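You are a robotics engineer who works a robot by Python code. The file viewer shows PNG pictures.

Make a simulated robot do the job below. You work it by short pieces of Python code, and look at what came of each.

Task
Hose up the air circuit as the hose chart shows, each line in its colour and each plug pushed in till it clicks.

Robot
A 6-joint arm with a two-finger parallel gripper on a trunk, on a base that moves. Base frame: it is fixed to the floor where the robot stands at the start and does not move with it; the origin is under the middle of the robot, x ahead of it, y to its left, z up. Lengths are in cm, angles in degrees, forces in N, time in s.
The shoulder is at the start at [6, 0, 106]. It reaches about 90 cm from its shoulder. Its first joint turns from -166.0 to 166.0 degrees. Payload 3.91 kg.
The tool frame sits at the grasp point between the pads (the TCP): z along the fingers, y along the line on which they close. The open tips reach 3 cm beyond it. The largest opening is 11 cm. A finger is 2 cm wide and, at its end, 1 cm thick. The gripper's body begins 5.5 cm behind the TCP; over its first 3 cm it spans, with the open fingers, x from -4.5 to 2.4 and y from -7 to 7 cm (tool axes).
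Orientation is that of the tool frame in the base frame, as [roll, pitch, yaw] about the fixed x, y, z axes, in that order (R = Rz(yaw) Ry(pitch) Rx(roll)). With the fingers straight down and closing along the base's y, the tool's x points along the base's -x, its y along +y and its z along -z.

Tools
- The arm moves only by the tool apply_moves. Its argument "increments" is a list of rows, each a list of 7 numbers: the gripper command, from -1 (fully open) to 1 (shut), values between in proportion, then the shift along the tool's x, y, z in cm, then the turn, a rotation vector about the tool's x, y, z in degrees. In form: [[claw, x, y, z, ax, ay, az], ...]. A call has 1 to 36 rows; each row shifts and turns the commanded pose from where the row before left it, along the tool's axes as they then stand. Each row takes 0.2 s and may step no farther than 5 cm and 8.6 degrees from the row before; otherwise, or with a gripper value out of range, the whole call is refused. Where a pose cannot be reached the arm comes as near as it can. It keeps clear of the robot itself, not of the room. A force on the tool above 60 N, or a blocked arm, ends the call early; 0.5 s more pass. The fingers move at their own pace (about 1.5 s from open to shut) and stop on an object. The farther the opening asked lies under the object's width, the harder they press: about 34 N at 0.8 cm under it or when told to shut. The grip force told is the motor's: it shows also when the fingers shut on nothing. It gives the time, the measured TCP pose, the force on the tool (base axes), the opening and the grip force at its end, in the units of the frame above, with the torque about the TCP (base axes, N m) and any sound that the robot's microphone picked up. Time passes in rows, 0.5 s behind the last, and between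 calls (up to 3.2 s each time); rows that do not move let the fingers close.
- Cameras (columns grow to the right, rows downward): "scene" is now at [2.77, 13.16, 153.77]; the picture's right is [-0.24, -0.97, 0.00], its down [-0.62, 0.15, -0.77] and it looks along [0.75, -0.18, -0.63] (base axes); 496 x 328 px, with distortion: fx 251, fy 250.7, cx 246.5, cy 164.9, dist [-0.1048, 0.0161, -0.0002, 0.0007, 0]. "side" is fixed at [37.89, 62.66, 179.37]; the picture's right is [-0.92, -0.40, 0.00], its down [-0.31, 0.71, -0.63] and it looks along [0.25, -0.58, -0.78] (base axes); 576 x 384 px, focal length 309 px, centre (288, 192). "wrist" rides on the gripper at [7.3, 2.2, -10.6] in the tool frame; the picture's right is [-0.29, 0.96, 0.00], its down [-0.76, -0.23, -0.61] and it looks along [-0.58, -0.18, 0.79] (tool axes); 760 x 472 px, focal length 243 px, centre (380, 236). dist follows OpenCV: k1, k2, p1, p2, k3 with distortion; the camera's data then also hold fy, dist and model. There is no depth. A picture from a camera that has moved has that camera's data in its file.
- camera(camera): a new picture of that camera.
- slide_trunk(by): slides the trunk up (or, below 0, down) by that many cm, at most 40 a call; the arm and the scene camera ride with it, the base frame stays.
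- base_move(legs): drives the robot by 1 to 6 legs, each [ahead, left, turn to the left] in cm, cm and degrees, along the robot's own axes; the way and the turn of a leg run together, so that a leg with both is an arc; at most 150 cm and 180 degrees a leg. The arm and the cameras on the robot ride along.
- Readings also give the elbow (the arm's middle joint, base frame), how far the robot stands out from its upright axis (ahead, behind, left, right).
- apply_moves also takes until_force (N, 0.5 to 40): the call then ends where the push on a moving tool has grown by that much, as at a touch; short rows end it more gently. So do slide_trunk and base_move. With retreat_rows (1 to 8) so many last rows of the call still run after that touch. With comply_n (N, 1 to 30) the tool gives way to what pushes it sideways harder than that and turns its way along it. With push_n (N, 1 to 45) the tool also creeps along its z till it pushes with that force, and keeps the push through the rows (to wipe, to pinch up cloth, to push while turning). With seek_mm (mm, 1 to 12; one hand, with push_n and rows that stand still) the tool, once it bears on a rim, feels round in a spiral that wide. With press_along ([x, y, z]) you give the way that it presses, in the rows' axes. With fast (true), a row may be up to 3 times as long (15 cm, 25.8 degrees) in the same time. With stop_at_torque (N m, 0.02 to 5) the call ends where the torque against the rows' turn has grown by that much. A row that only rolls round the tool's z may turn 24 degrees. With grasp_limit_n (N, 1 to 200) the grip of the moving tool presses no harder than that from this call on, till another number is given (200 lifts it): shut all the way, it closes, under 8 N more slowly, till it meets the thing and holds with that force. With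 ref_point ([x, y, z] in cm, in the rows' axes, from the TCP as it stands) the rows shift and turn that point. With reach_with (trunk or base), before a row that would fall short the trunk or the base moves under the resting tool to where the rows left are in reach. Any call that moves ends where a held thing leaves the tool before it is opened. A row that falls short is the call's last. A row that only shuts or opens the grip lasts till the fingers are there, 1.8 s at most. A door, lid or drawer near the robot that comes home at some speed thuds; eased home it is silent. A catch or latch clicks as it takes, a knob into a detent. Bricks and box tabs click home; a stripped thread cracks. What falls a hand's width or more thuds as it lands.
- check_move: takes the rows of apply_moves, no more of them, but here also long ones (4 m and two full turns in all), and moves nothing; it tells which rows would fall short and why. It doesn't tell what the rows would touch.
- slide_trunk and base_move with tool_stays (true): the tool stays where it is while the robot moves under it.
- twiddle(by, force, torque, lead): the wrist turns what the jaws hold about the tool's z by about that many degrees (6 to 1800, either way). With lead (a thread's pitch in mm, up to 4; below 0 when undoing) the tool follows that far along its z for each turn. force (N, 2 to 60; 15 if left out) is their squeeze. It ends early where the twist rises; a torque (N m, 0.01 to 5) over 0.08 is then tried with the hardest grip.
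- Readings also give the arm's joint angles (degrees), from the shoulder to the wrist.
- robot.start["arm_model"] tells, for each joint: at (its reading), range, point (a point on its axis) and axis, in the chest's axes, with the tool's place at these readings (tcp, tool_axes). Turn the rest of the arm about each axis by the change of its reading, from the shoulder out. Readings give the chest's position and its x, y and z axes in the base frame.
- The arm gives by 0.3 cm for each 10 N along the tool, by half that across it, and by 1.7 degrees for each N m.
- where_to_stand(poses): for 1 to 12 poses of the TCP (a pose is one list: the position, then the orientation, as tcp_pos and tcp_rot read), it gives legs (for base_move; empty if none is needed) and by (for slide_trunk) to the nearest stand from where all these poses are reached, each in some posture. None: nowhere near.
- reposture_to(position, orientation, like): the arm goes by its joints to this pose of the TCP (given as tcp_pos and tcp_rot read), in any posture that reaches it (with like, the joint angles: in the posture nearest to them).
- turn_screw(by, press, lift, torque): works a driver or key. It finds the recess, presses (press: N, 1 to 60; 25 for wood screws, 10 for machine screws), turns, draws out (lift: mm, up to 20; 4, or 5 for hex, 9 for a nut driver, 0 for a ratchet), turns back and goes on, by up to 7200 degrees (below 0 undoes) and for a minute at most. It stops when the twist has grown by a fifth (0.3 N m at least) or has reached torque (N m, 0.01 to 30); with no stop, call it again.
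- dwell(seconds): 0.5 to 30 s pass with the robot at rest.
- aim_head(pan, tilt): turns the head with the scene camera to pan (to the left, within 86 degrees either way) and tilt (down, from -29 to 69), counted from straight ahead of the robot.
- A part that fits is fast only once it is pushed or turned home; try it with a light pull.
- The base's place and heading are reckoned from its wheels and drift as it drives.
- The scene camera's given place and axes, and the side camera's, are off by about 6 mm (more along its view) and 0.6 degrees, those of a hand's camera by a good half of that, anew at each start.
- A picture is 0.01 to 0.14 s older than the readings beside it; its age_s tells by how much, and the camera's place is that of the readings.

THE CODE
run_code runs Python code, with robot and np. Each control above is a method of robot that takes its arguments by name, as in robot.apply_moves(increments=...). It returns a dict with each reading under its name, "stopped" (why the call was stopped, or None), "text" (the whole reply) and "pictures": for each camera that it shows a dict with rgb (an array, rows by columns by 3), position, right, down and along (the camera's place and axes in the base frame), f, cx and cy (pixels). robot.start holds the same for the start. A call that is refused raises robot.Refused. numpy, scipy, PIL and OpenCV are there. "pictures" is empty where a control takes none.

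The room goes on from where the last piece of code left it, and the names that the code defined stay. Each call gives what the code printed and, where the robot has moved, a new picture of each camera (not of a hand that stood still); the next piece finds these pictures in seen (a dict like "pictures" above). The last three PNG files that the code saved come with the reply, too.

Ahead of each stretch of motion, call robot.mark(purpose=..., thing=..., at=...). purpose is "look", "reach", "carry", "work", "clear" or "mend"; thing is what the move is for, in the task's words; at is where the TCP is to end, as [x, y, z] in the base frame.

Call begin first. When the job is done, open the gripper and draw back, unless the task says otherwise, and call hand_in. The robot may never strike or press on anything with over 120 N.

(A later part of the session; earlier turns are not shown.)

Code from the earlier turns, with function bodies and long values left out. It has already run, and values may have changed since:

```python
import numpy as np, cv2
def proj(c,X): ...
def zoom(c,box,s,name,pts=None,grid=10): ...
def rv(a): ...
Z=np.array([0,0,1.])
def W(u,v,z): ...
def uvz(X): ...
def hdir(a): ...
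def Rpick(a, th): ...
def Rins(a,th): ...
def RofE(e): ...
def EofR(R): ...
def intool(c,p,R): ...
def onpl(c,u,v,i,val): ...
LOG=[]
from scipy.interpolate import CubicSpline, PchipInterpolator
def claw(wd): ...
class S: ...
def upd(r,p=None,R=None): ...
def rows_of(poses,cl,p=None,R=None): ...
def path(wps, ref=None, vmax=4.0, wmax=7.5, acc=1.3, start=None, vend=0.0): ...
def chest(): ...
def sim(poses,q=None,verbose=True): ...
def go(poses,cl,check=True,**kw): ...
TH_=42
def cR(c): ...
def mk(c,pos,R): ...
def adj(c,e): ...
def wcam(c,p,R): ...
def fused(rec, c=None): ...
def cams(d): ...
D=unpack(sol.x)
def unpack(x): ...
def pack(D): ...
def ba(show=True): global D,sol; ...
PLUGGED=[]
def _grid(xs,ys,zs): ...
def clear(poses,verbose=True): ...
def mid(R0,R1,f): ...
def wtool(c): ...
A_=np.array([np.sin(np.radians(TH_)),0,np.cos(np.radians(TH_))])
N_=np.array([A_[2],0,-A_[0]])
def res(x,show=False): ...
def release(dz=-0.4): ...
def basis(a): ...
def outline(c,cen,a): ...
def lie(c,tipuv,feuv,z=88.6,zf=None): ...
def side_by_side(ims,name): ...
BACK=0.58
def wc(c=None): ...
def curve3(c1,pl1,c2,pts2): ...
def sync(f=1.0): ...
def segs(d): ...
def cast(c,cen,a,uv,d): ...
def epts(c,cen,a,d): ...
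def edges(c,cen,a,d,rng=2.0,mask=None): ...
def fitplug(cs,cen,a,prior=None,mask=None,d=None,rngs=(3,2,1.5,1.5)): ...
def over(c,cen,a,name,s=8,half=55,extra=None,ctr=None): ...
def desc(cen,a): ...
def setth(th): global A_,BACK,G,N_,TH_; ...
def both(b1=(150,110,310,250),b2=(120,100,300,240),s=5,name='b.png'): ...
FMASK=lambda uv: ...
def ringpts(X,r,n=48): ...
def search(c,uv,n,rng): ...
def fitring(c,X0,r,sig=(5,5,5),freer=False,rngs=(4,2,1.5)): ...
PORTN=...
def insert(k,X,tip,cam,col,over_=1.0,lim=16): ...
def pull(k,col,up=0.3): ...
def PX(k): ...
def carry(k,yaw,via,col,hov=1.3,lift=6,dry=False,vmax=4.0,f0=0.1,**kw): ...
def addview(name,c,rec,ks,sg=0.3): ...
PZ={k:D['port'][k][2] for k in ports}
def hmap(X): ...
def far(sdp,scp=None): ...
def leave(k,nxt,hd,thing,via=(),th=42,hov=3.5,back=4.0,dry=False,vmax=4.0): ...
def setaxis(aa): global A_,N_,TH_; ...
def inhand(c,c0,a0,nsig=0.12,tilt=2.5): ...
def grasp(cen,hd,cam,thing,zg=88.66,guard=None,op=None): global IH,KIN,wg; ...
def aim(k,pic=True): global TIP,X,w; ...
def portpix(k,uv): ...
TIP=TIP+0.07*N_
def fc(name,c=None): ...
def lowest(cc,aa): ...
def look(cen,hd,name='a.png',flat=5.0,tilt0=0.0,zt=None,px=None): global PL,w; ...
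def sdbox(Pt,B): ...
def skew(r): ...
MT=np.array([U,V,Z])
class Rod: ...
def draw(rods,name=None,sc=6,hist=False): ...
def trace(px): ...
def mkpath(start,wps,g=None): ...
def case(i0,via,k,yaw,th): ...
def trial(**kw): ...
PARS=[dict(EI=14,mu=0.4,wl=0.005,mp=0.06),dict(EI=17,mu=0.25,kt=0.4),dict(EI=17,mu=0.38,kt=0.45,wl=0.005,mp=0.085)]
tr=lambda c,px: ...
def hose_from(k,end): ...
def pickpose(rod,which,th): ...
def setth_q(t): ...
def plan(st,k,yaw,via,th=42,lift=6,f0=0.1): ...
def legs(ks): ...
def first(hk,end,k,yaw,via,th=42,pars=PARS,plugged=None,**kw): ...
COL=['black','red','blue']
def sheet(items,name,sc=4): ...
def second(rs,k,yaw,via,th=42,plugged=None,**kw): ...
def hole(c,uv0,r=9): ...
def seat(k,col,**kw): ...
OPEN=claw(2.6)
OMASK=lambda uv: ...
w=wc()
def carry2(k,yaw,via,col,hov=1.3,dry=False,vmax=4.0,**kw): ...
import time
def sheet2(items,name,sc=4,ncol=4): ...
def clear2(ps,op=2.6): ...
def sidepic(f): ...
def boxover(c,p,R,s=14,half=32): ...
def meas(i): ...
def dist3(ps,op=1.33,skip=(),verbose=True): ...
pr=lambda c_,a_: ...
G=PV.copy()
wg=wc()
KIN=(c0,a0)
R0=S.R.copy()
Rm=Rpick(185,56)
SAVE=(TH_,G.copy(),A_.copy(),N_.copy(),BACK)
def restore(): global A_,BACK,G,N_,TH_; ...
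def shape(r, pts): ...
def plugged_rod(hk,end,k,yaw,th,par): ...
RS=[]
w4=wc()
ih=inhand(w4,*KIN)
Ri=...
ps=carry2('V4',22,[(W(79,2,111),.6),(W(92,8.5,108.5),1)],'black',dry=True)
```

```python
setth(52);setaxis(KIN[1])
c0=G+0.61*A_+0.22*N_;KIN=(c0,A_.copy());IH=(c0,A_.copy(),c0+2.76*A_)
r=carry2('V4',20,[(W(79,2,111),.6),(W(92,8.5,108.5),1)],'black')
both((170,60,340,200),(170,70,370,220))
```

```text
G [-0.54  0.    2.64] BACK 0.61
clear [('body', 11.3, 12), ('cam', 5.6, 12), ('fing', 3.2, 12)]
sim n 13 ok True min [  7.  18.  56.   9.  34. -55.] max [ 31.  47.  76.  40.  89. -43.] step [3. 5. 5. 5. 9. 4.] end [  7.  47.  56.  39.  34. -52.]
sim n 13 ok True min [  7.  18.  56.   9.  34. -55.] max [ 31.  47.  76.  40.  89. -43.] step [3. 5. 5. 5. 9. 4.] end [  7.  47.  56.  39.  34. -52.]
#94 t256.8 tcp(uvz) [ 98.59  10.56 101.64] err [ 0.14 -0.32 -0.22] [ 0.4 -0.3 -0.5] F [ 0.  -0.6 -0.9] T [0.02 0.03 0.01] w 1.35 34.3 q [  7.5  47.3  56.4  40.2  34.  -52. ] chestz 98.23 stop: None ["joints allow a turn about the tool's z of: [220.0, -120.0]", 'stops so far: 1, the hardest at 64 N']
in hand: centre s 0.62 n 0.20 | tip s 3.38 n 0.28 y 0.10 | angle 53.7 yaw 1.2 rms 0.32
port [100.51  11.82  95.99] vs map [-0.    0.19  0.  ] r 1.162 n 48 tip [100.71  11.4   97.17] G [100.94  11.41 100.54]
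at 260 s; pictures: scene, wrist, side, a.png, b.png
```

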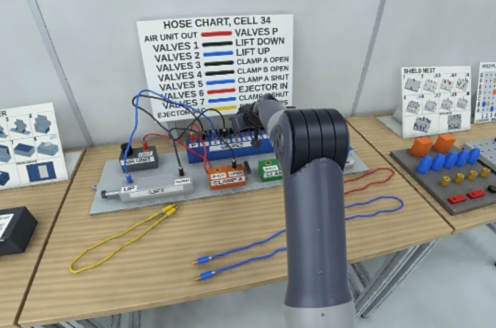

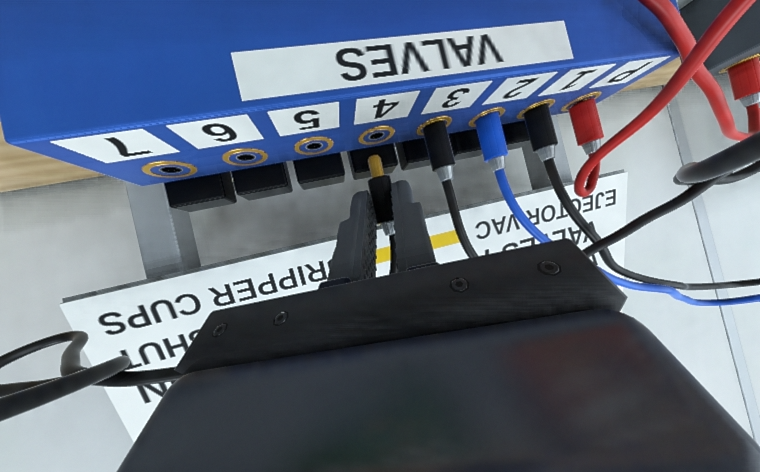

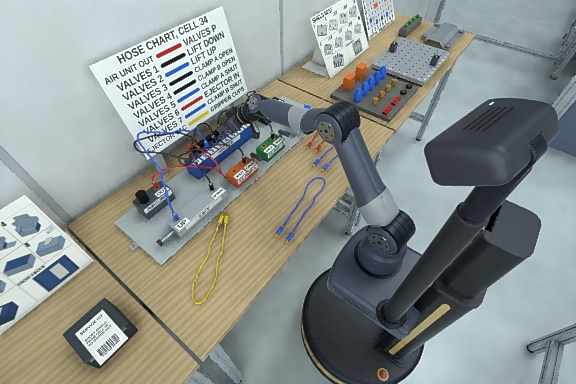

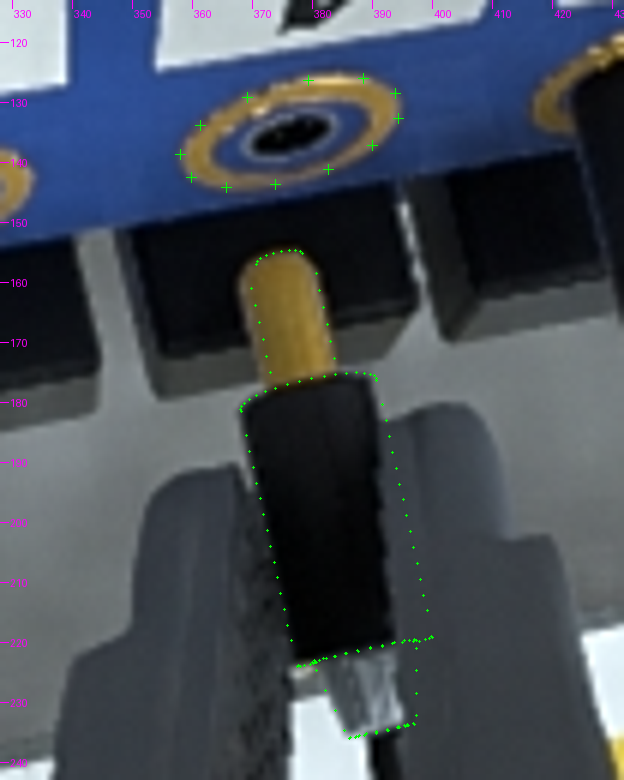

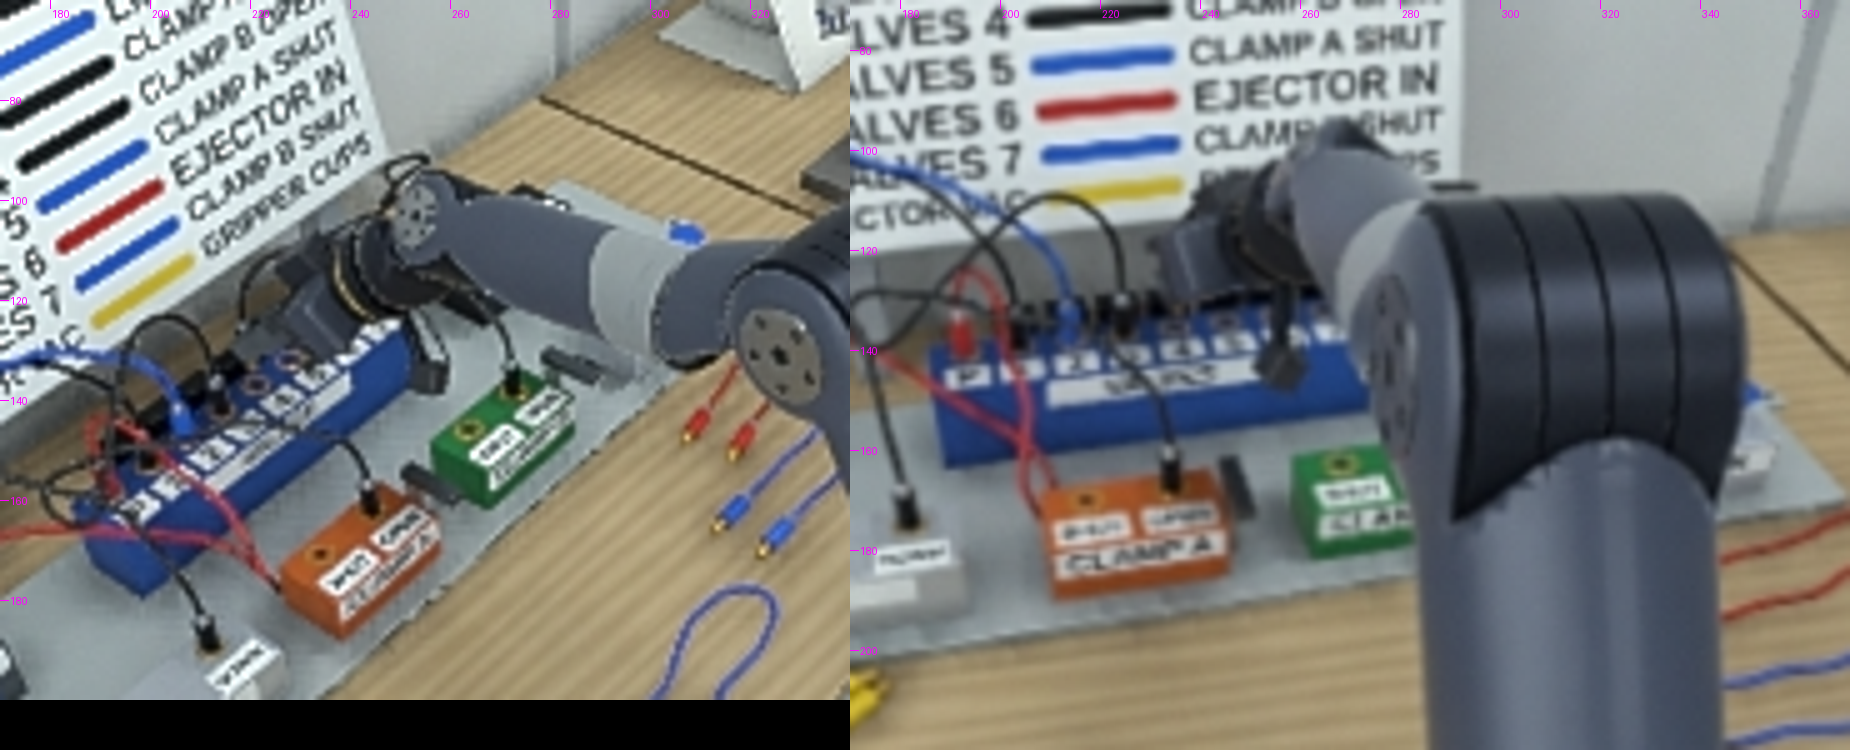

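```python
r=seat('V4','black',over_=0.9)
```

```text
shift [-0.35  0.37  0.  ] height 1.18
sim n 13 ok True min [  7.  47.  56.  40.  30. -58.] max [  8.  48.  60.  45.  34. -52.] step [0. 1. 1. 1. 1. 1.] end [  7.  48.  60.  45.  30. -58.]
#95 t263.7 tcp(uvz) [98.16 10.81 99.09] err [ 0.06 -0.44  0.71] [ 0.6 -1.2 -0.5] F [ 0.  -0.1 14.8] T [ 0.04 -0.24 -0.03] w 1.35 33.6 q [  7.3  48.   60.4  46.3  29.8 -58.8] chestz 98.34 stop: None ["joints allow a turn about the tool's z of: [230.0, -110.0]", 'heard: snap', 'stops so far: 1, the hardest at 64 N']
short of seat by -0.06
#96 t264.7 tcp(uvz) [98.18 10.91 99.18] err [ 0.08 -0.33 -0.45] [ 0.3  0.2 -0.2] F [-3.  -0.7 -4.2] T [-0.06  0.19 -0.02] w 1.35 34.2 q [  7.2  48.   59.4  43.   31.2 -55.4] chestz 98.2 stop: None ["joints allow a turn about the tool's z of: [220.0, -110.0]", 'stops so far: 1, the hardest at 64 N']
rose by 0.09
at 265 s; pictures: scene, wrist, side, a.png
```

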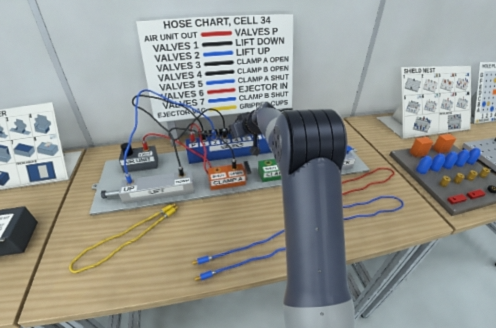

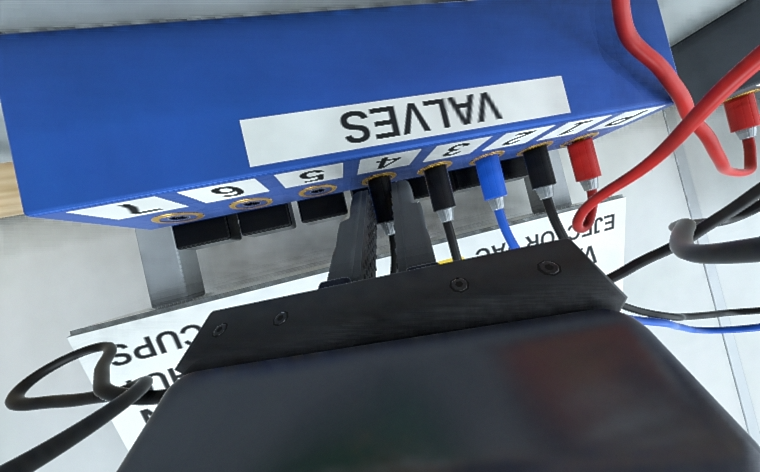

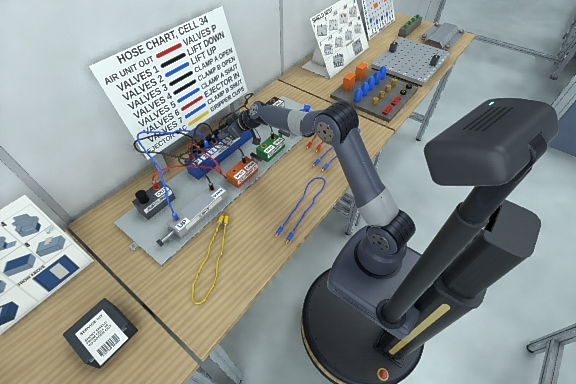

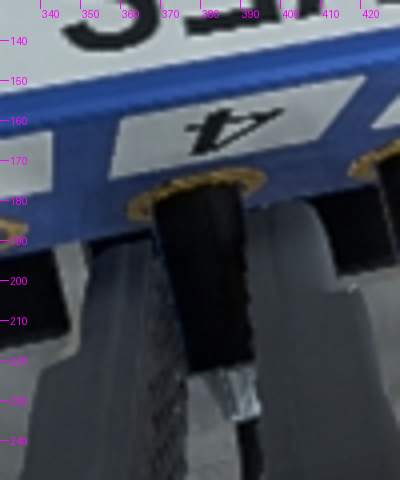

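```python
SAVE=(TH_,G.copy(),A_.copy(),N_.copy(),BACK)
LEFT=['b3','r2','b2']
t0=time.time()
old=[k for k in PLUGGED if k not in('BO','V4')]
res_=[]
for par in [dict(EI=17,mu=0.25,kt=0.8),dict(EI=17,mu=0.25,kt=1.5),dict(EI=25,mu=0.25,kt=0.8,wl=0.005,mp=0.08),dict(EI=14,mu=0.15,kt=0.8,wl=0.005,mp=0.06),
            dict(EI=20,mu=0.15,kt=0.8,wl=0.005,mp=0.06),dict(EI=20,mu=0.3,kt=1.2,wl=0.005,mp=0.04),dict(EI=30,mu=0.2,kt=0.8,wl=0.005,mp=0.06),dict(EI=12,mu=0.3,kt=0.8,wl=0.005,mp=0.03),
            dict(EI=20,mu=0.5,kt=0.8,wl=0.005,mp=0.02),dict(EI=14,mu=0.1,kt=0.4,wl=0.005,mp=0.06),dict(EI=25,mu=0.1,kt=0.4,wl=0.005,mp=0.1),dict(EI=10,mu=0.2,kt=1.0,wl=0.005,mp=0.05)]:
    print(par,end=' ');rs=first('k3','b','BO',-30,[((58,-6,105),.6),((76,0,107),1)],pars=[par],plugged=old)
    for _ in range(20): rs[0].step()
    print('   settled',rs[0].free(),'U',rs[0].nodes()[rs[0].n//2].round());res_.append(rs)
sheet2(res_,'a.png',sc=3,ncol=6);restore();print(time.time()-t0)
```

```text
{'EI': 17, 'mu': 0.25, 'kt': 0.8} k3 b BO -30 [[76.9, -5.1, 89.1, 150.7, 14.8]] min u 51.2
   settled [ 77.5  -5.1  89.1 151.4  14.8] U [ 97. -22.  98.]
{'EI': 17, 'mu': 0.25, 'kt': 1.5} k3 b BO -30 [[69.1, -5.1, 89.4, 139.6, 22.8]] min u 51.2
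   settled [ 69.6  -4.9  89.4 138.5  22.8] U [ 84. -26.  99.]
{'EI': 25, 'mu': 0.25, 'kt': 0.8, 'wl': 0.005, 'mp': 0.08} k3 b BO -30 [[81.0, -5.1, 90.2, 149.4, 31.8]] min u 51.2
   settled [ 81.1  -5.1  90.2 149.8  31.4] U [ 98. -21. 106.]
{'EI': 14, 'mu': 0.15, 'kt': 0.8, 'wl': 0.005, 'mp': 0.06} k3 b BO -30 [[76.8, 0.2, 88.9, 130.7, 2.0]] min u 51.2
   settled [ 76.7  -0.4  88.9 135.6   2.3] U [ 92. -23.  90.]
{'EI': 20, 'mu': 0.15, 'kt': 0.8, 'wl': 0.005, 'mp': 0.06} k3 b BO -30 [[79.1, -2.8, 89.2, 137.4, 16.3]] min u 51.2
   settled [ 79.1  -2.9  89.2 140.1  16.3] U [ 96. -23.  98.]
{'EI': 20, 'mu': 0.3, 'kt': 1.2, 'wl': 0.005, 'mp': 0.04} k3 b BO -30 [[79.5, -2.4, 89.5, 126.3, 24.2]] min u 51.2
   settled [ 79.5  -2.5  89.4 127.7  23. ] U [ 91. -25.  99.]
{'EI': 30, 'mu': 0.2, 'kt': 0.8, 'wl': 0.005, 'mp': 0.06} k3 b BO -30 [[83.4, -6.8, 91.2, 153.0, 54.0]] min u 51.2
   settled [ 83.4  -6.9  91.2 157.6  51.7] U [ 96. -17. 114.]
{'EI': 12, 'mu': 0.3, 'kt': 0.8, 'wl': 0.005, 'mp': 0.03} k3 b BO -30 [[76.1, 1.2, 88.9, 131.3, 1.8]] min u 51.2
   settled [ 76.5   0.6  88.9 134.1   2.3] U [ 91. -23.  89.]
{'EI': 20, 'mu': 0.5, 'kt': 0.8, 'wl': 0.005, 'mp': 0.02} k3 b BO -30 [[79.3, -2.6, 89.3, 133.5, 19.3]] min u 51.2
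   settled [ 79.2  -2.8  89.2 137.3  16.7] U [ 95. -24.  98.]
{'EI': 14, 'mu': 0.1, 'kt': 0.4, 'wl': 0.005, 'mp': 0.06} k3 b BO -30 [[76.0, 0.5, 88.9, 134.1, 1.8]] min u 51.2
   settled [ 75.9   0.2  88.9 135.5   1.8] U [ 93. -22.  90.]
{'EI': 25, 'mu': 0.1, 'kt': 0.4, 'wl': 0.005, 'mp': 0.1} k3 b BO -30 [[79.7, -3.9, 89.2, 144.3, 17.2]] min u 51.2
   settled [ 79.7  -3.6  89.2 142.4  17. ] U [ 97. -22. 101.]
{'EI': 10, 'mu': 0.2, 'kt': 1.0, 'wl': 0.005, 'mp': 0.05} k3 b BO -30 [[76.6, 0.6, 88.9, 132.8, 2.2]] min u 51.2
   settled [ 76.6   0.5  88.9 132.    2.2] U [ 91. -23.  89.]
34.976234912872314
at 265 s; pictures: a.png
```

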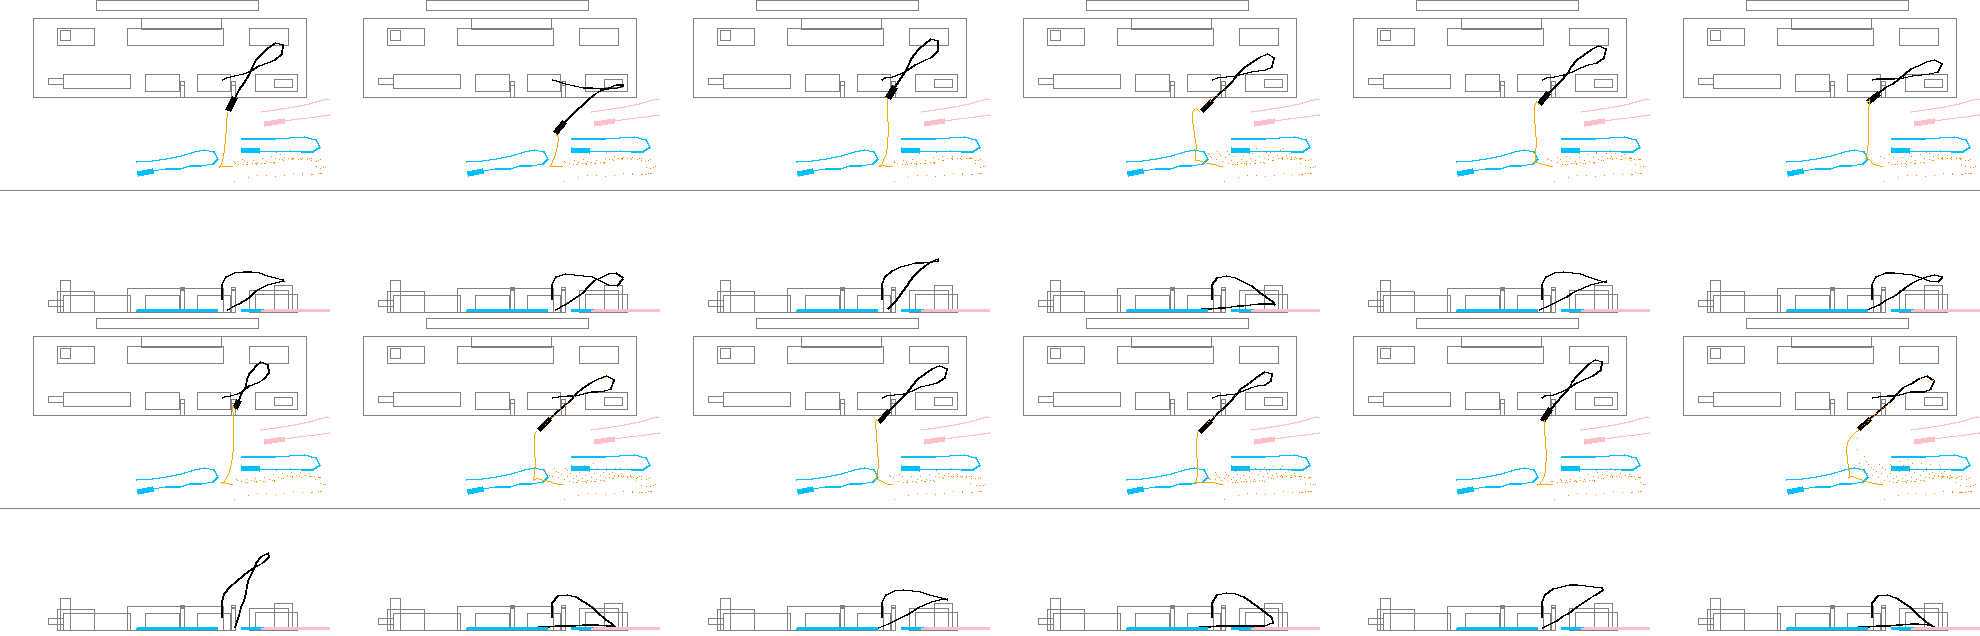

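```python
PARS2=[dict(EI=14,mu=0.4,wl=0.005,mp=0.06),dict(EI=14,mu=0.15,kt=0.8,wl=0.005,mp=0.06),dict(EI=20,mu=0.3,kt=1.2,wl=0.005,mp=0.04),dict(EI=25,mu=0.25,kt=0.8,wl=0.005,mp=0.08)]
print(COL);COL=['black','red','blue','green']
t0=time.time();items=[]
cases=[('a',0,[((62,27,102),.5),((76,23,104),.95)]),('a',-30,[((62,27,102),.5),((76,24,104),.95)]),('a',-50,[((62,27,102),.5),((76,24,104),.95)]),('a',20,[((62,27,102),.5),((76,23,104),.95)]),
       ('a',0,[((64,28,97),.35),((77,23,101),.85)]),('a',-30,[((64,28,97),.35),((77,23,101),.85)]),('b',-30,[((60,27,102),.5),((76,24,104),.95)]),('b',-55,[((62,28,97),.35),((77,23,101),.85)])]
for end,yaw,via in cases: items.append(first('b2',end,'AS',yaw,via,pars=PARS2))
sheet2(items,'a.png');restore();print(time.time()-t0)
```

```text
['black', 'red', 'blue']
b2 a AS 0 [[62.9, 23.1, 88.9, 136.6, -2.8], [71.0, 21.1, 88.8, 139.9, -1.2], [74.0, 19.5, 89.0, 135.1, 8.5], [74.6, 18.7, 89.8, 127.2, 32.8]] min u 51.1
b2 a AS -30 [[60.4, 24.9, 88.9, 134.5, -4.1], [68.3, 24.8, 88.9, 121.7, -4.0], [70.3, 21.3, 88.9, 124.8, 5.9], [72.4, 20.0, 89.3, 122.0, 19.4]] min u 51.1
b2 a AS -50 [[58.8, 26.3, 88.9, 132.8, -3.8], [68.4, 23.4, 88.8, 120.4, -0.3], [69.3, 21.8, 88.9, 123.2, 5.3], [71.2, 20.7, 89.2, 119.8, 16.9]] min u 51.0
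b2 a AS 20 [[66.5, 21.9, 88.8, 148.1, -0.3], [69.4, 39.7, 88.8, 116.5, 0.1], [74.6, 19.9, 89.0, 132.2, 9.2], [77.3, 19.5, 89.7, 130.0, 28.7]] min u 51.1
b2 a AS 0 [[62.9, 22.9, 88.9, 137.2, -2.8], [69.4, 25.5, 88.9, 121.5, -3.5], [74.9, 19.7, 89.3, 126.7, 18.7], [60.2, 25.5, 88.9, 151.0, 5.1]] min u 51.8
b2 a AS -30 [[61.8, 23.2, 88.9, 135.7, -4.1], [67.1, 24.5, 88.9, 124.6, -3.5], [70.7, 20.8, 89.0, 129.8, 9.0], [73.8, 18.6, 89.3, 126.2, 21.0]] min u 51.9
b2 b AS -30 [[65.9, 30.5, 88.9, 126.9, 4.3], [76.6, 36.2, 88.8, 108.9, 1.7], [75.9, 23.2, 89.4, 117.1, 21.8], [76.2, 19.3, 89.5, 124.0, 24.5]] min u 53.3
b2 b AS -55 [[67.9, 25.0, 88.8, 125.0, -0.2], [78.3, 27.4, 88.8, 95.6, 0.3], [78.5, 22.6, 89.4, 104.4, 21.4], [73.1, 32.4, 89.0, 107.7, 9.3]] min u 53.4
84.62685704231262
at 265 s; pictures: a.png
```

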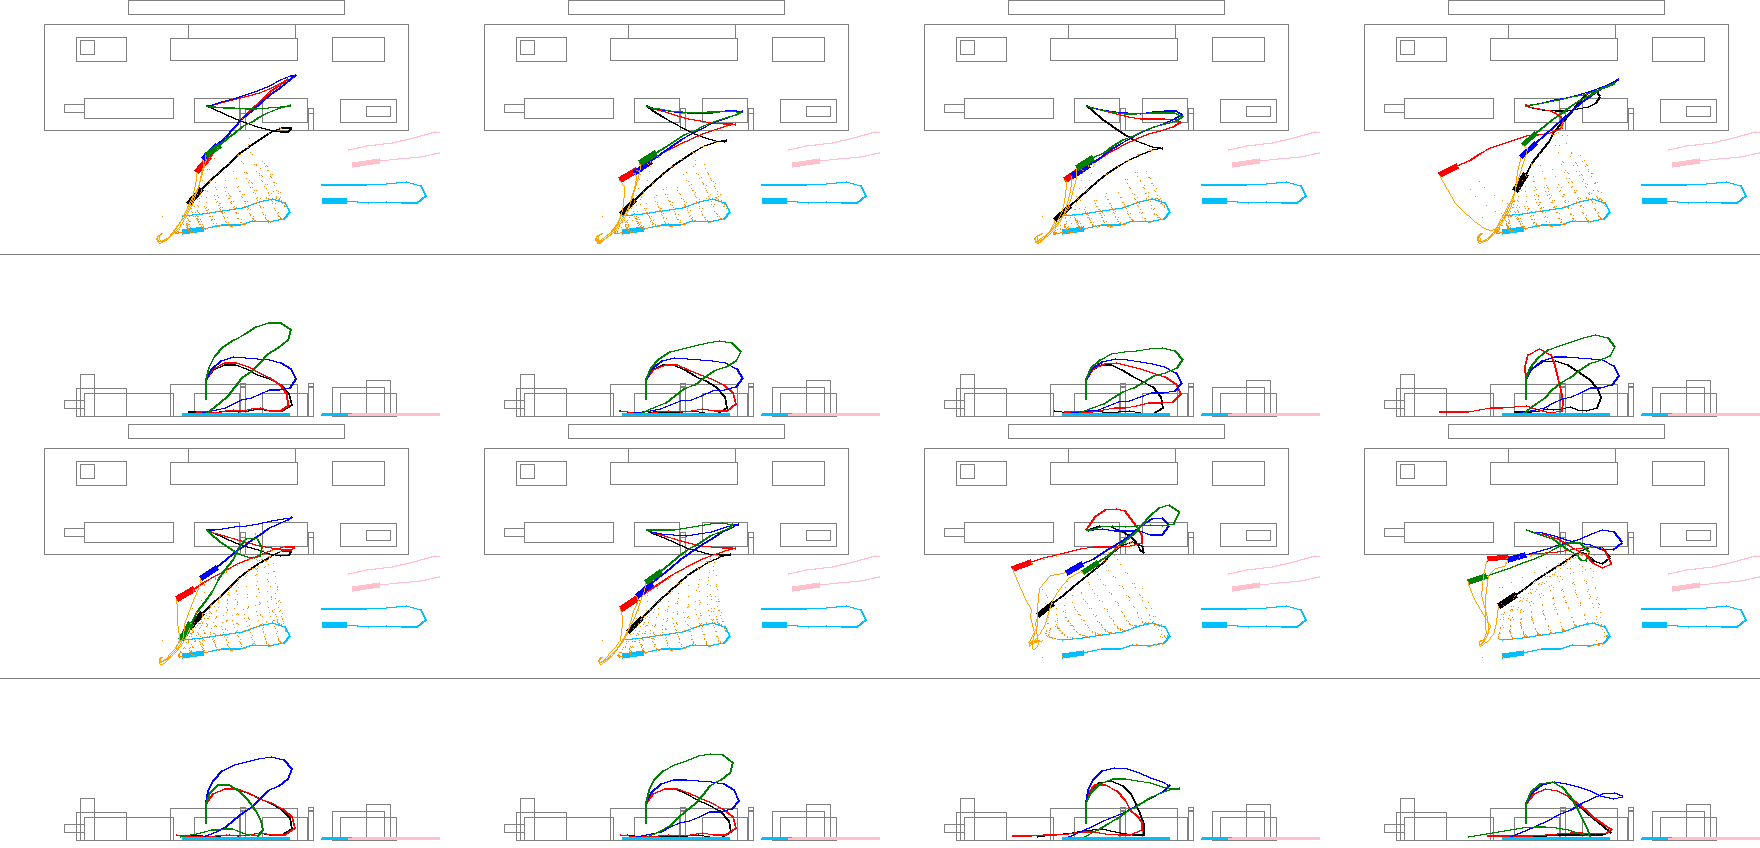

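```python
p=D['plug']['b2a'];nx=W(p[0],p[1],88.78);hd=p[2]
via=[(W(87,7,107.5),0.0),(W(74,9,107),0.3),(W(61,22,99),0.85)]
ps=leave('V4',nx,hd,"blue hose (VALVES 5 line), first plug",via=via,th=42,hov=3.0,back=6,dry=True);dist3(ps[2:],2.6)
OP0=OPEN;OPEN=claw(2.6)
t=robot.check_move(increments=rows_of(ps,OPEN))['text'];print(t);assert t=='every row is in reach'
def leave2(k,ps,thing,rel=2.3,n=3):
    p_=S.seat.copy();R_=S.R.copy()
    robot.mark(purpose="clear",thing="hose plug in %s, let go"%PORTN[k],at=list(p_))
    go([(p_,R_),(p_,R_)],claw(rel),check=False)
    robot.mark(purpose="reach",thing=thing,at=list(ps[-1][0]))
    return go(ps,[claw(rel)]*n+[OPEN]*(len(ps)-n))
r=leave2('V4',ps,"blue hose (VALVES 5 line), first plug")
cen,hd=look(nx,hd,flat=0.5)
both((130,70,320,220),(130,60,340,220))
```

```text
G [-0.62  0.    2.58] BACK 0.57
clear [('body', 7.3, 24), ('cam', 4.8, 0), ('fing', 2.5, 0)]
sim n 26 ok True min [  2.   9.  59.  24.  31. -63.] max [ 16.  48. 113.  53.  77.  51.] step [ 2.  5.  6.  5.  4. 11.] end [  2.  21. 113.  53.  67.  51.]
body/fingers/cam (dist,pose,box) [(7.25, 23, 0), (3.16, 23, 0), (6.85, 0, 7)]
every row is in reach
#97 t266.2 tcp(uvz) [98.14 10.83 99.26] err [ 0.04 -0.42 -0.02] [ 0.1 -0.2 -0.5] F [ 0.5  0.7 -0.1] T [ 0.01 -0.04  0.02] w 2.31 0.1 q [  7.2  48.1  59.4  43.5  31.  -56.2] chestz 98.23 stop: None ["joints allow a turn about the tool's z of: [230.0, -110.0]", 'stops so far: 1, the hardest at 64 N']
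sim n 26 ok True min [  2.   9.  59.  24.  31. -63.] max [ 16.  48. 113.  53.  77.  51.] step [ 2.  5.  6.  5.  4. 11.] end [  2.  21. 113.  53.  67.  51.]
#98 t272.4 tcp(uvz) [58.32 26.14 93.8 ] err [ 0.35 -0.14 -0.17] [ 0.1 -0.3 -0.3] F [-1.2  0.8 -0.8] T [-0.02 -0.03  0.  ] w 2.64 0.0 q [  2.6  21.5 112.8  53.6  66.6  50.2] chestz 98.31 stop: None ["joints allow a turn about the tool's z of: [120.0, -220.0]", 'stops so far: 1, the hardest at 64 N']
centre [57.78 28.26 88.78] heading 96.4 tilt(tip down) -0.1 rms 0.43 n 88
 free: centre [57.77 28.28 88.73] heading 96.3 tilt(tip down) -0.9 rms 0.42
at 272 s; pictures: scene, wrist, side, a.png, b.png
```

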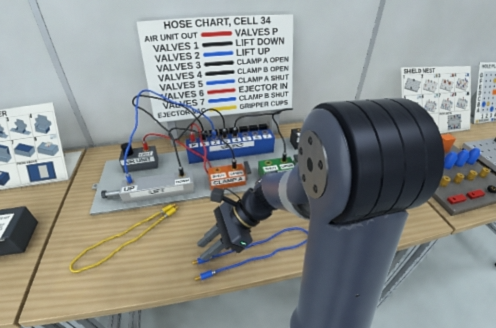

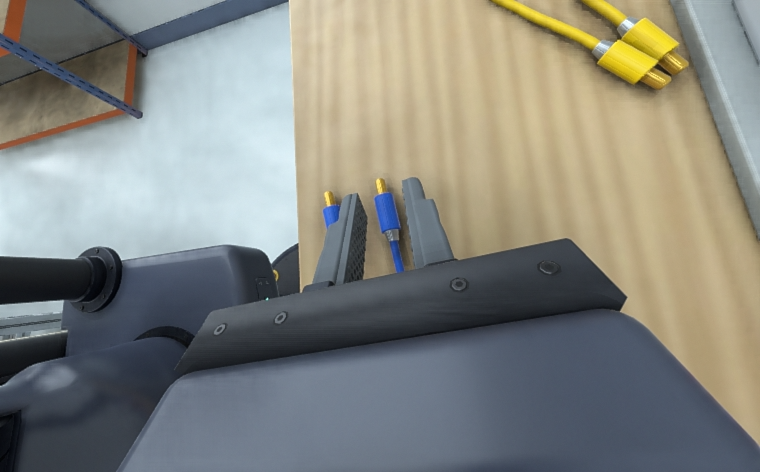

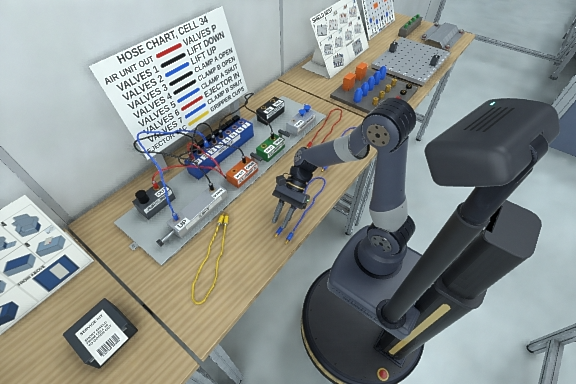

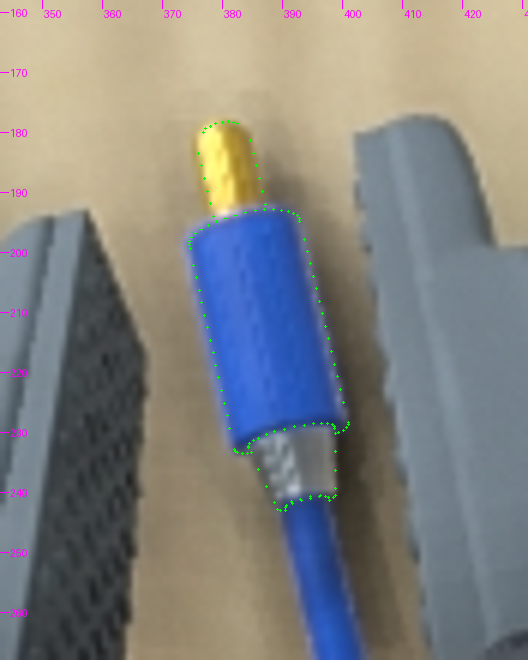

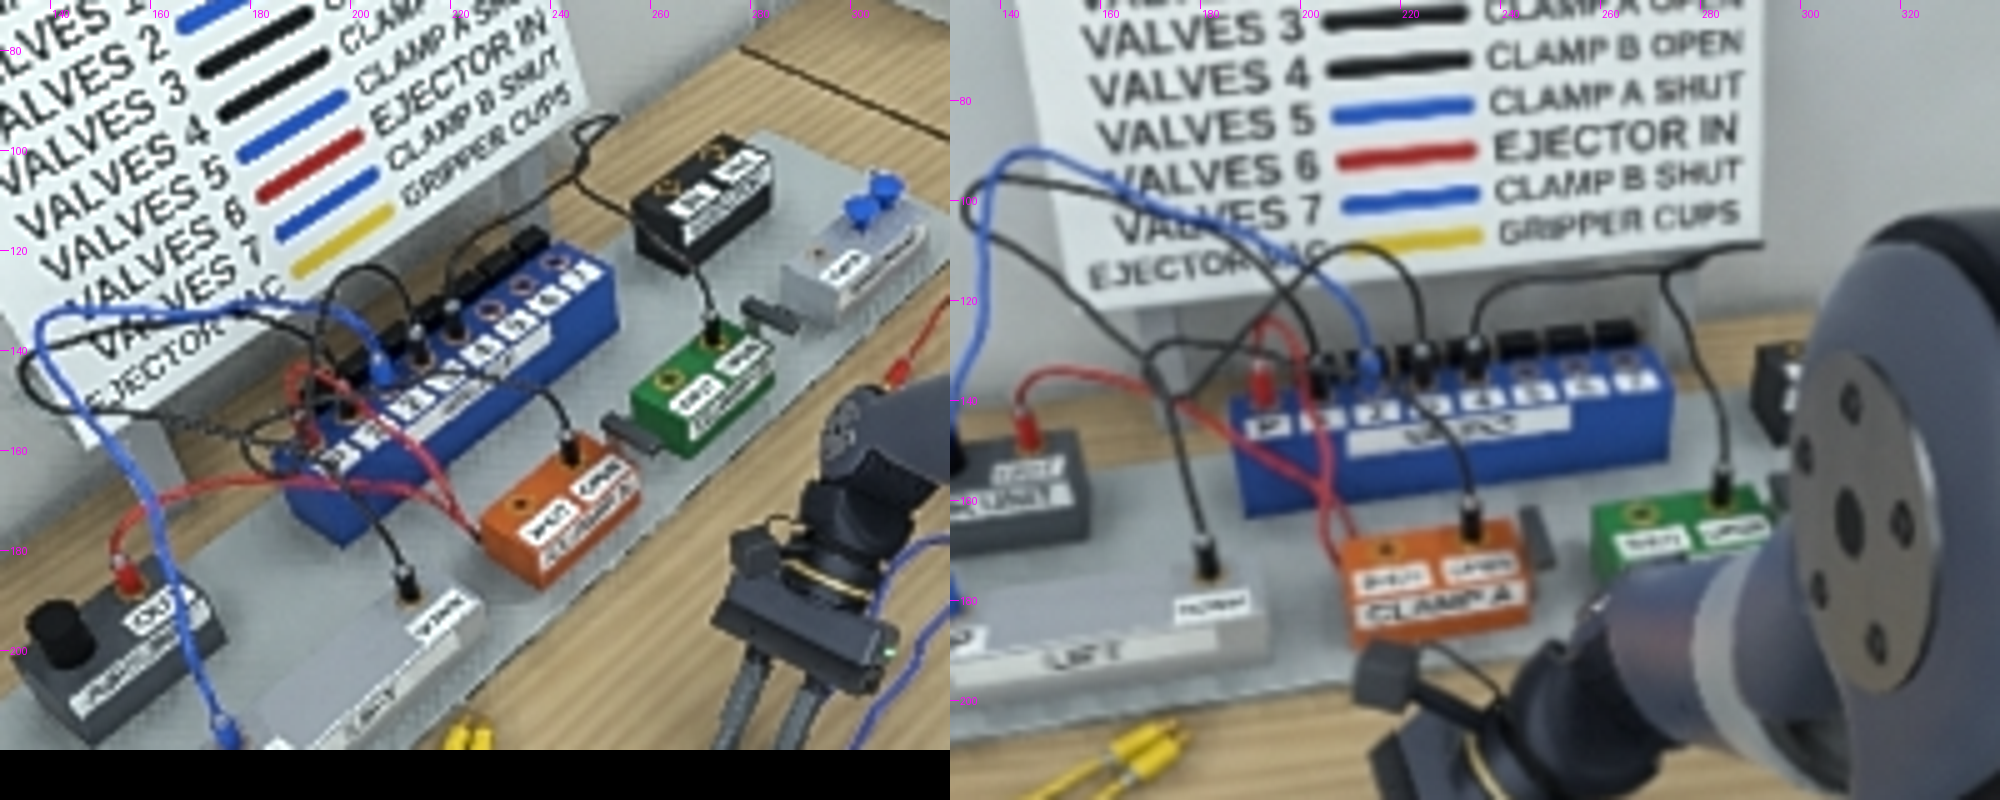

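```python
sdK=fc('side');scK=fc('scene')
r=grasp(cen,hd,w,"blue hose (VALVES 5 line), first plug")
over(wtool(wg),IH[0],IH[1],'a.png',s=6,half=65,ctr=(380,178))
viaAS=[(W(62,27.5,101),.5),(W(76,24,104),.95)]
ps=carry('AS',-38,viaAS,'blue',dry=True,vmax=3.0);dist3(ps[2:]);print(len(ps))
print(robot.check_move(increments=rows_of(ps,1.0))['text'])
```

```text
clear [('body', 4.2, 3), ('cam', 14.4, 3), ('fing', 0.1, 3)]
sim n 6 ok True min [  2.  22. 113.  54.  64.  45.] max [  3.  26. 114.  55.  67.  50.] step [1. 2. 0. 1. 1. 2.] end [  2.  26. 114.  55.  64.  45.]
#99 t274.3 tcp(uvz) [58.08 26.19 90.88] err [ 0.31 -0.14 -0.03] [ 0.1 -0.1 -0.4] F [ 0.4  0.6 -0.7] T [-0.01  0.01 -0.02] w 1.36 34.0 q [  2.3  26.2 113.9  55.3  63.8  45.1] chestz 98.31 stop: None ['mean force: [-0.06, 0.11, 0.1]', "joints allow a turn about the tool's z of: [120.0, -210.0]", 'stops so far: 1, the hardest at 64 N']
G [57.92 27.66 88.73]
by kinematics: s 0.61 n 0.05 angle 42.0
in hand: centre s 0.56 n 0.09 | tip s 3.32 n 0.09 y 0.06 | angle 42.0 yaw 1.3 rms 0.35
clear [('body', 8.8, 17), ('cam', 12.7, 17), ('fing', 3.2, 17)]
sim n 20 ok True min [-31.   8.  75. -45.  55.  45.] max [  2.  36. 114.  55.  68.  85.] step [4. 5. 3. 7. 3. 7.] end [-21.  36.  75. -45.  55.  82.]
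body/fingers/cam (dist,pose,box) [(5.33, 17, 20), (3.19, 17, 24), (8.78, 17, 20)]
20
every row is in reach
at 274 s; pictures: scene, wrist, side, a.png
```

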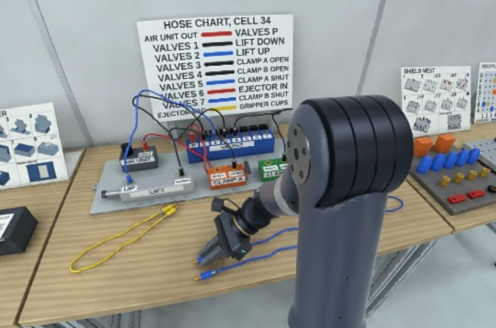

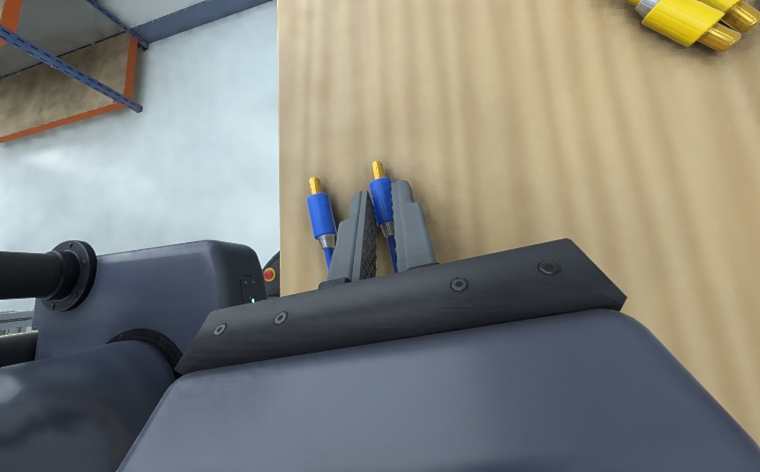

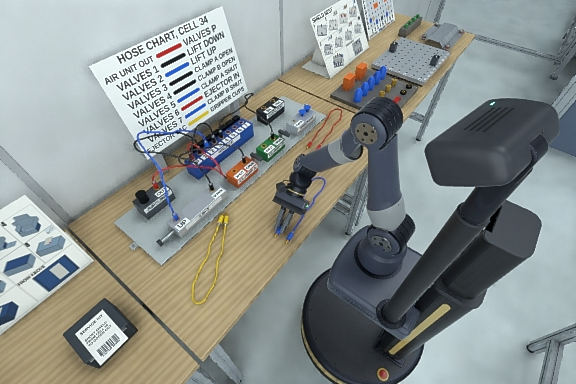

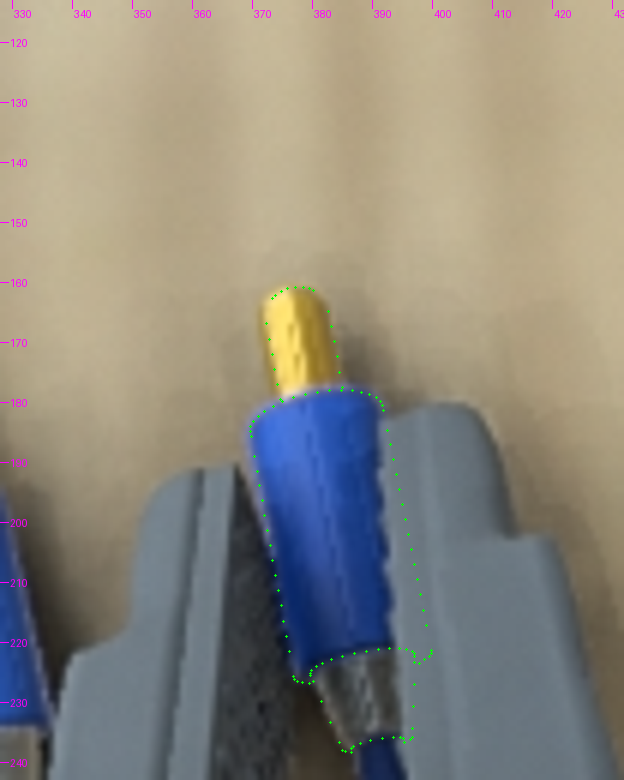

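```python
r=carry('AS',-38,viaAS,'blue',vmax=3.0)
both((170,110,350,260),(150,110,350,270))
```

```text
clear [('body', 8.8, 17), ('cam', 12.7, 17), ('fing', 3.2, 17)]
sim n 20 ok True min [-31.   8.  75. -45.  55.  45.] max [  2.  36. 114.  55.  68.  85.] step [4. 5. 3. 7. 3. 7.] end [-21.  36.  75. -45.  55.  82.]
sim n 20 ok True min [-31.   8.  75. -45.  55.  45.] max [  2.  36. 114.  55.  68.  85.] step [4. 5. 3. 7. 3. 7.] end [-21.  36.  75. -45.  55.  82.]
#100 t279.3 tcp(uvz) [84.23 21.38 99.56] err [ 0.38 -0.3  -0.12] [ 0.5 -0.1 -0.2] F [-1.  -0.4 -0.2] T [ 0.02 -0.    0.  ] w 1.36 34.2 q [-20.6  35.9  74.5 -44.6  54.2  81.4] chestz 98.31 stop: None ["joints allow a turn about the tool's z of: [90.0, -250.0]", 'stops so far: 1, the hardest at 64 N']
in hand: centre s 0.59 n 0.06 | tip s 3.35 n 0.07 y -0.00 | angle 42.0 yaw 0.3 rms 0.44
port [85.54 20.31 93.55] vs map [-0.   -0.13 -0.01] r 1.674 n 7 tip [85.87 20.14 94.84] G [85.89 20.04 98.17]
at 280 s; pictures: scene, wrist, side, a.png, b.png
```

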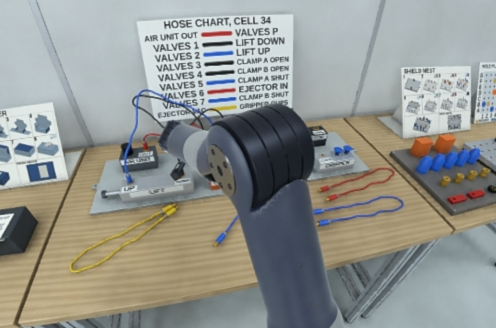

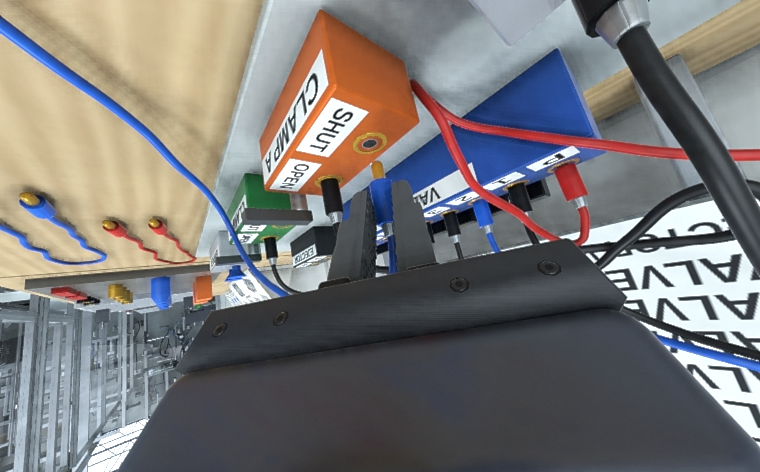

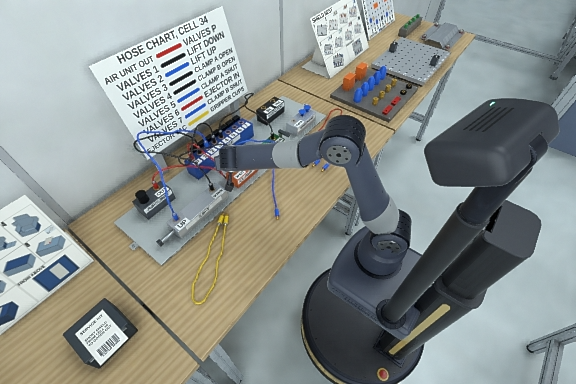

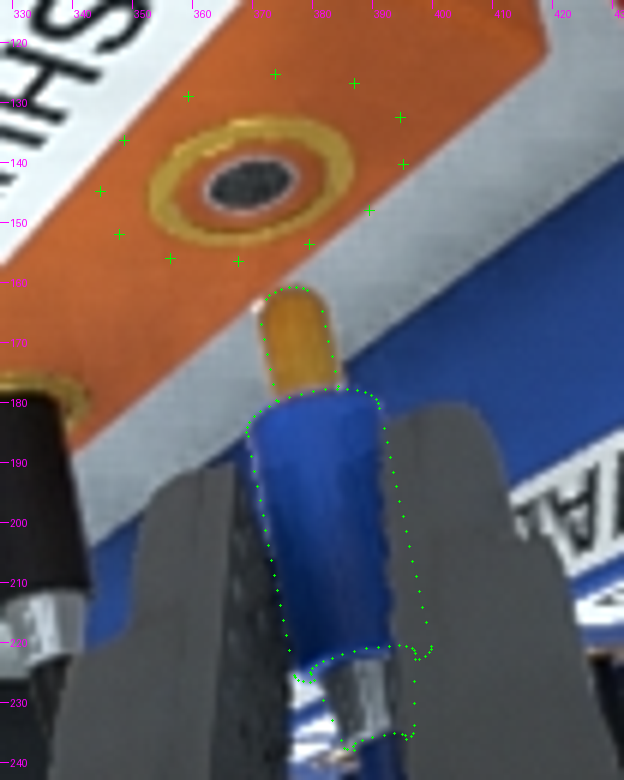

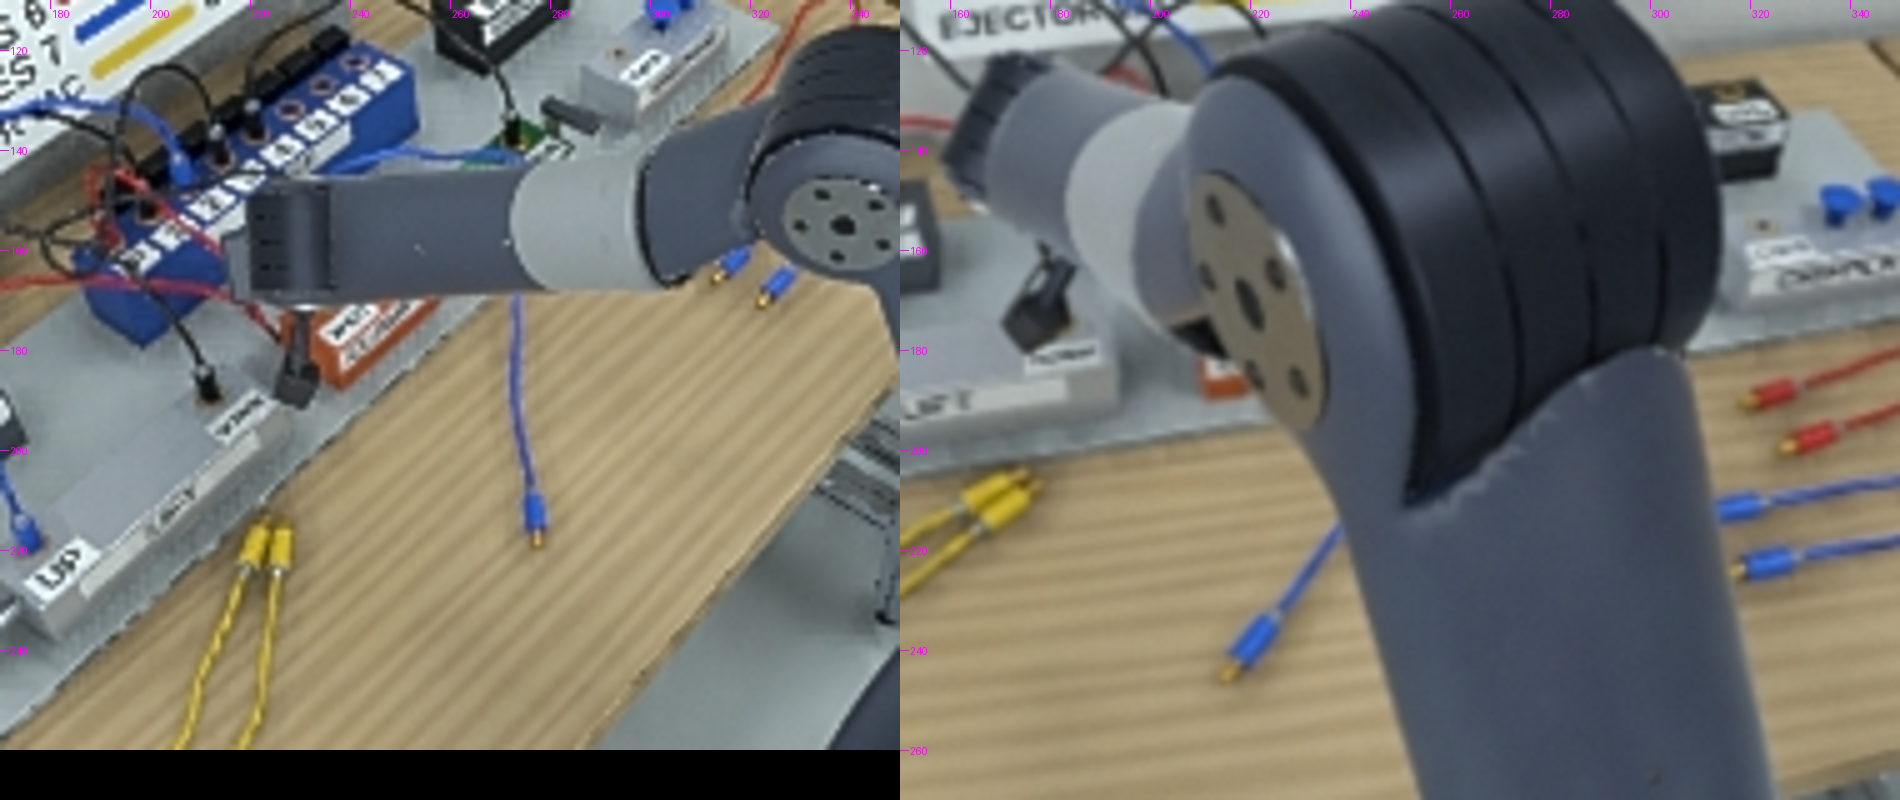

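```python
k='AS';uv=hole(w,(369.8,143.7));X=portpix(k,uv);print(uv,uvz(X),uvz(X-PX(k)).round(2),PZ[k])
X[2]=(X[2]+PZ[k])/2
print(TIP)
pf,Rf=fused(LOG[-1],w['raw']);print('tip',uvz(pf+Rf@TIP).round(2),uvz(pf).round(2),uvz(meas(-1)[0]).round(2))
zoom(w,(340,120,410,190),10,'a.png',pts=np.vstack([proj(w,ringpts(portpix(k,uv),1.16,12)),[uv],[proj(w,pf+Rf@TIP)]]))
```

```text
[369.87190756 143.7995175 ] [85.54183615 20.23004526 93.58635465] [ 0.   -0.21  0.03] 93.55976208049309
[1.65726636 0.04902427 5.01345811]
tip [85.87 20.14 94.84] [84.17 21.38 99.68] [84.23 21.38 99.56]
at 280 s; pictures: a.png
```

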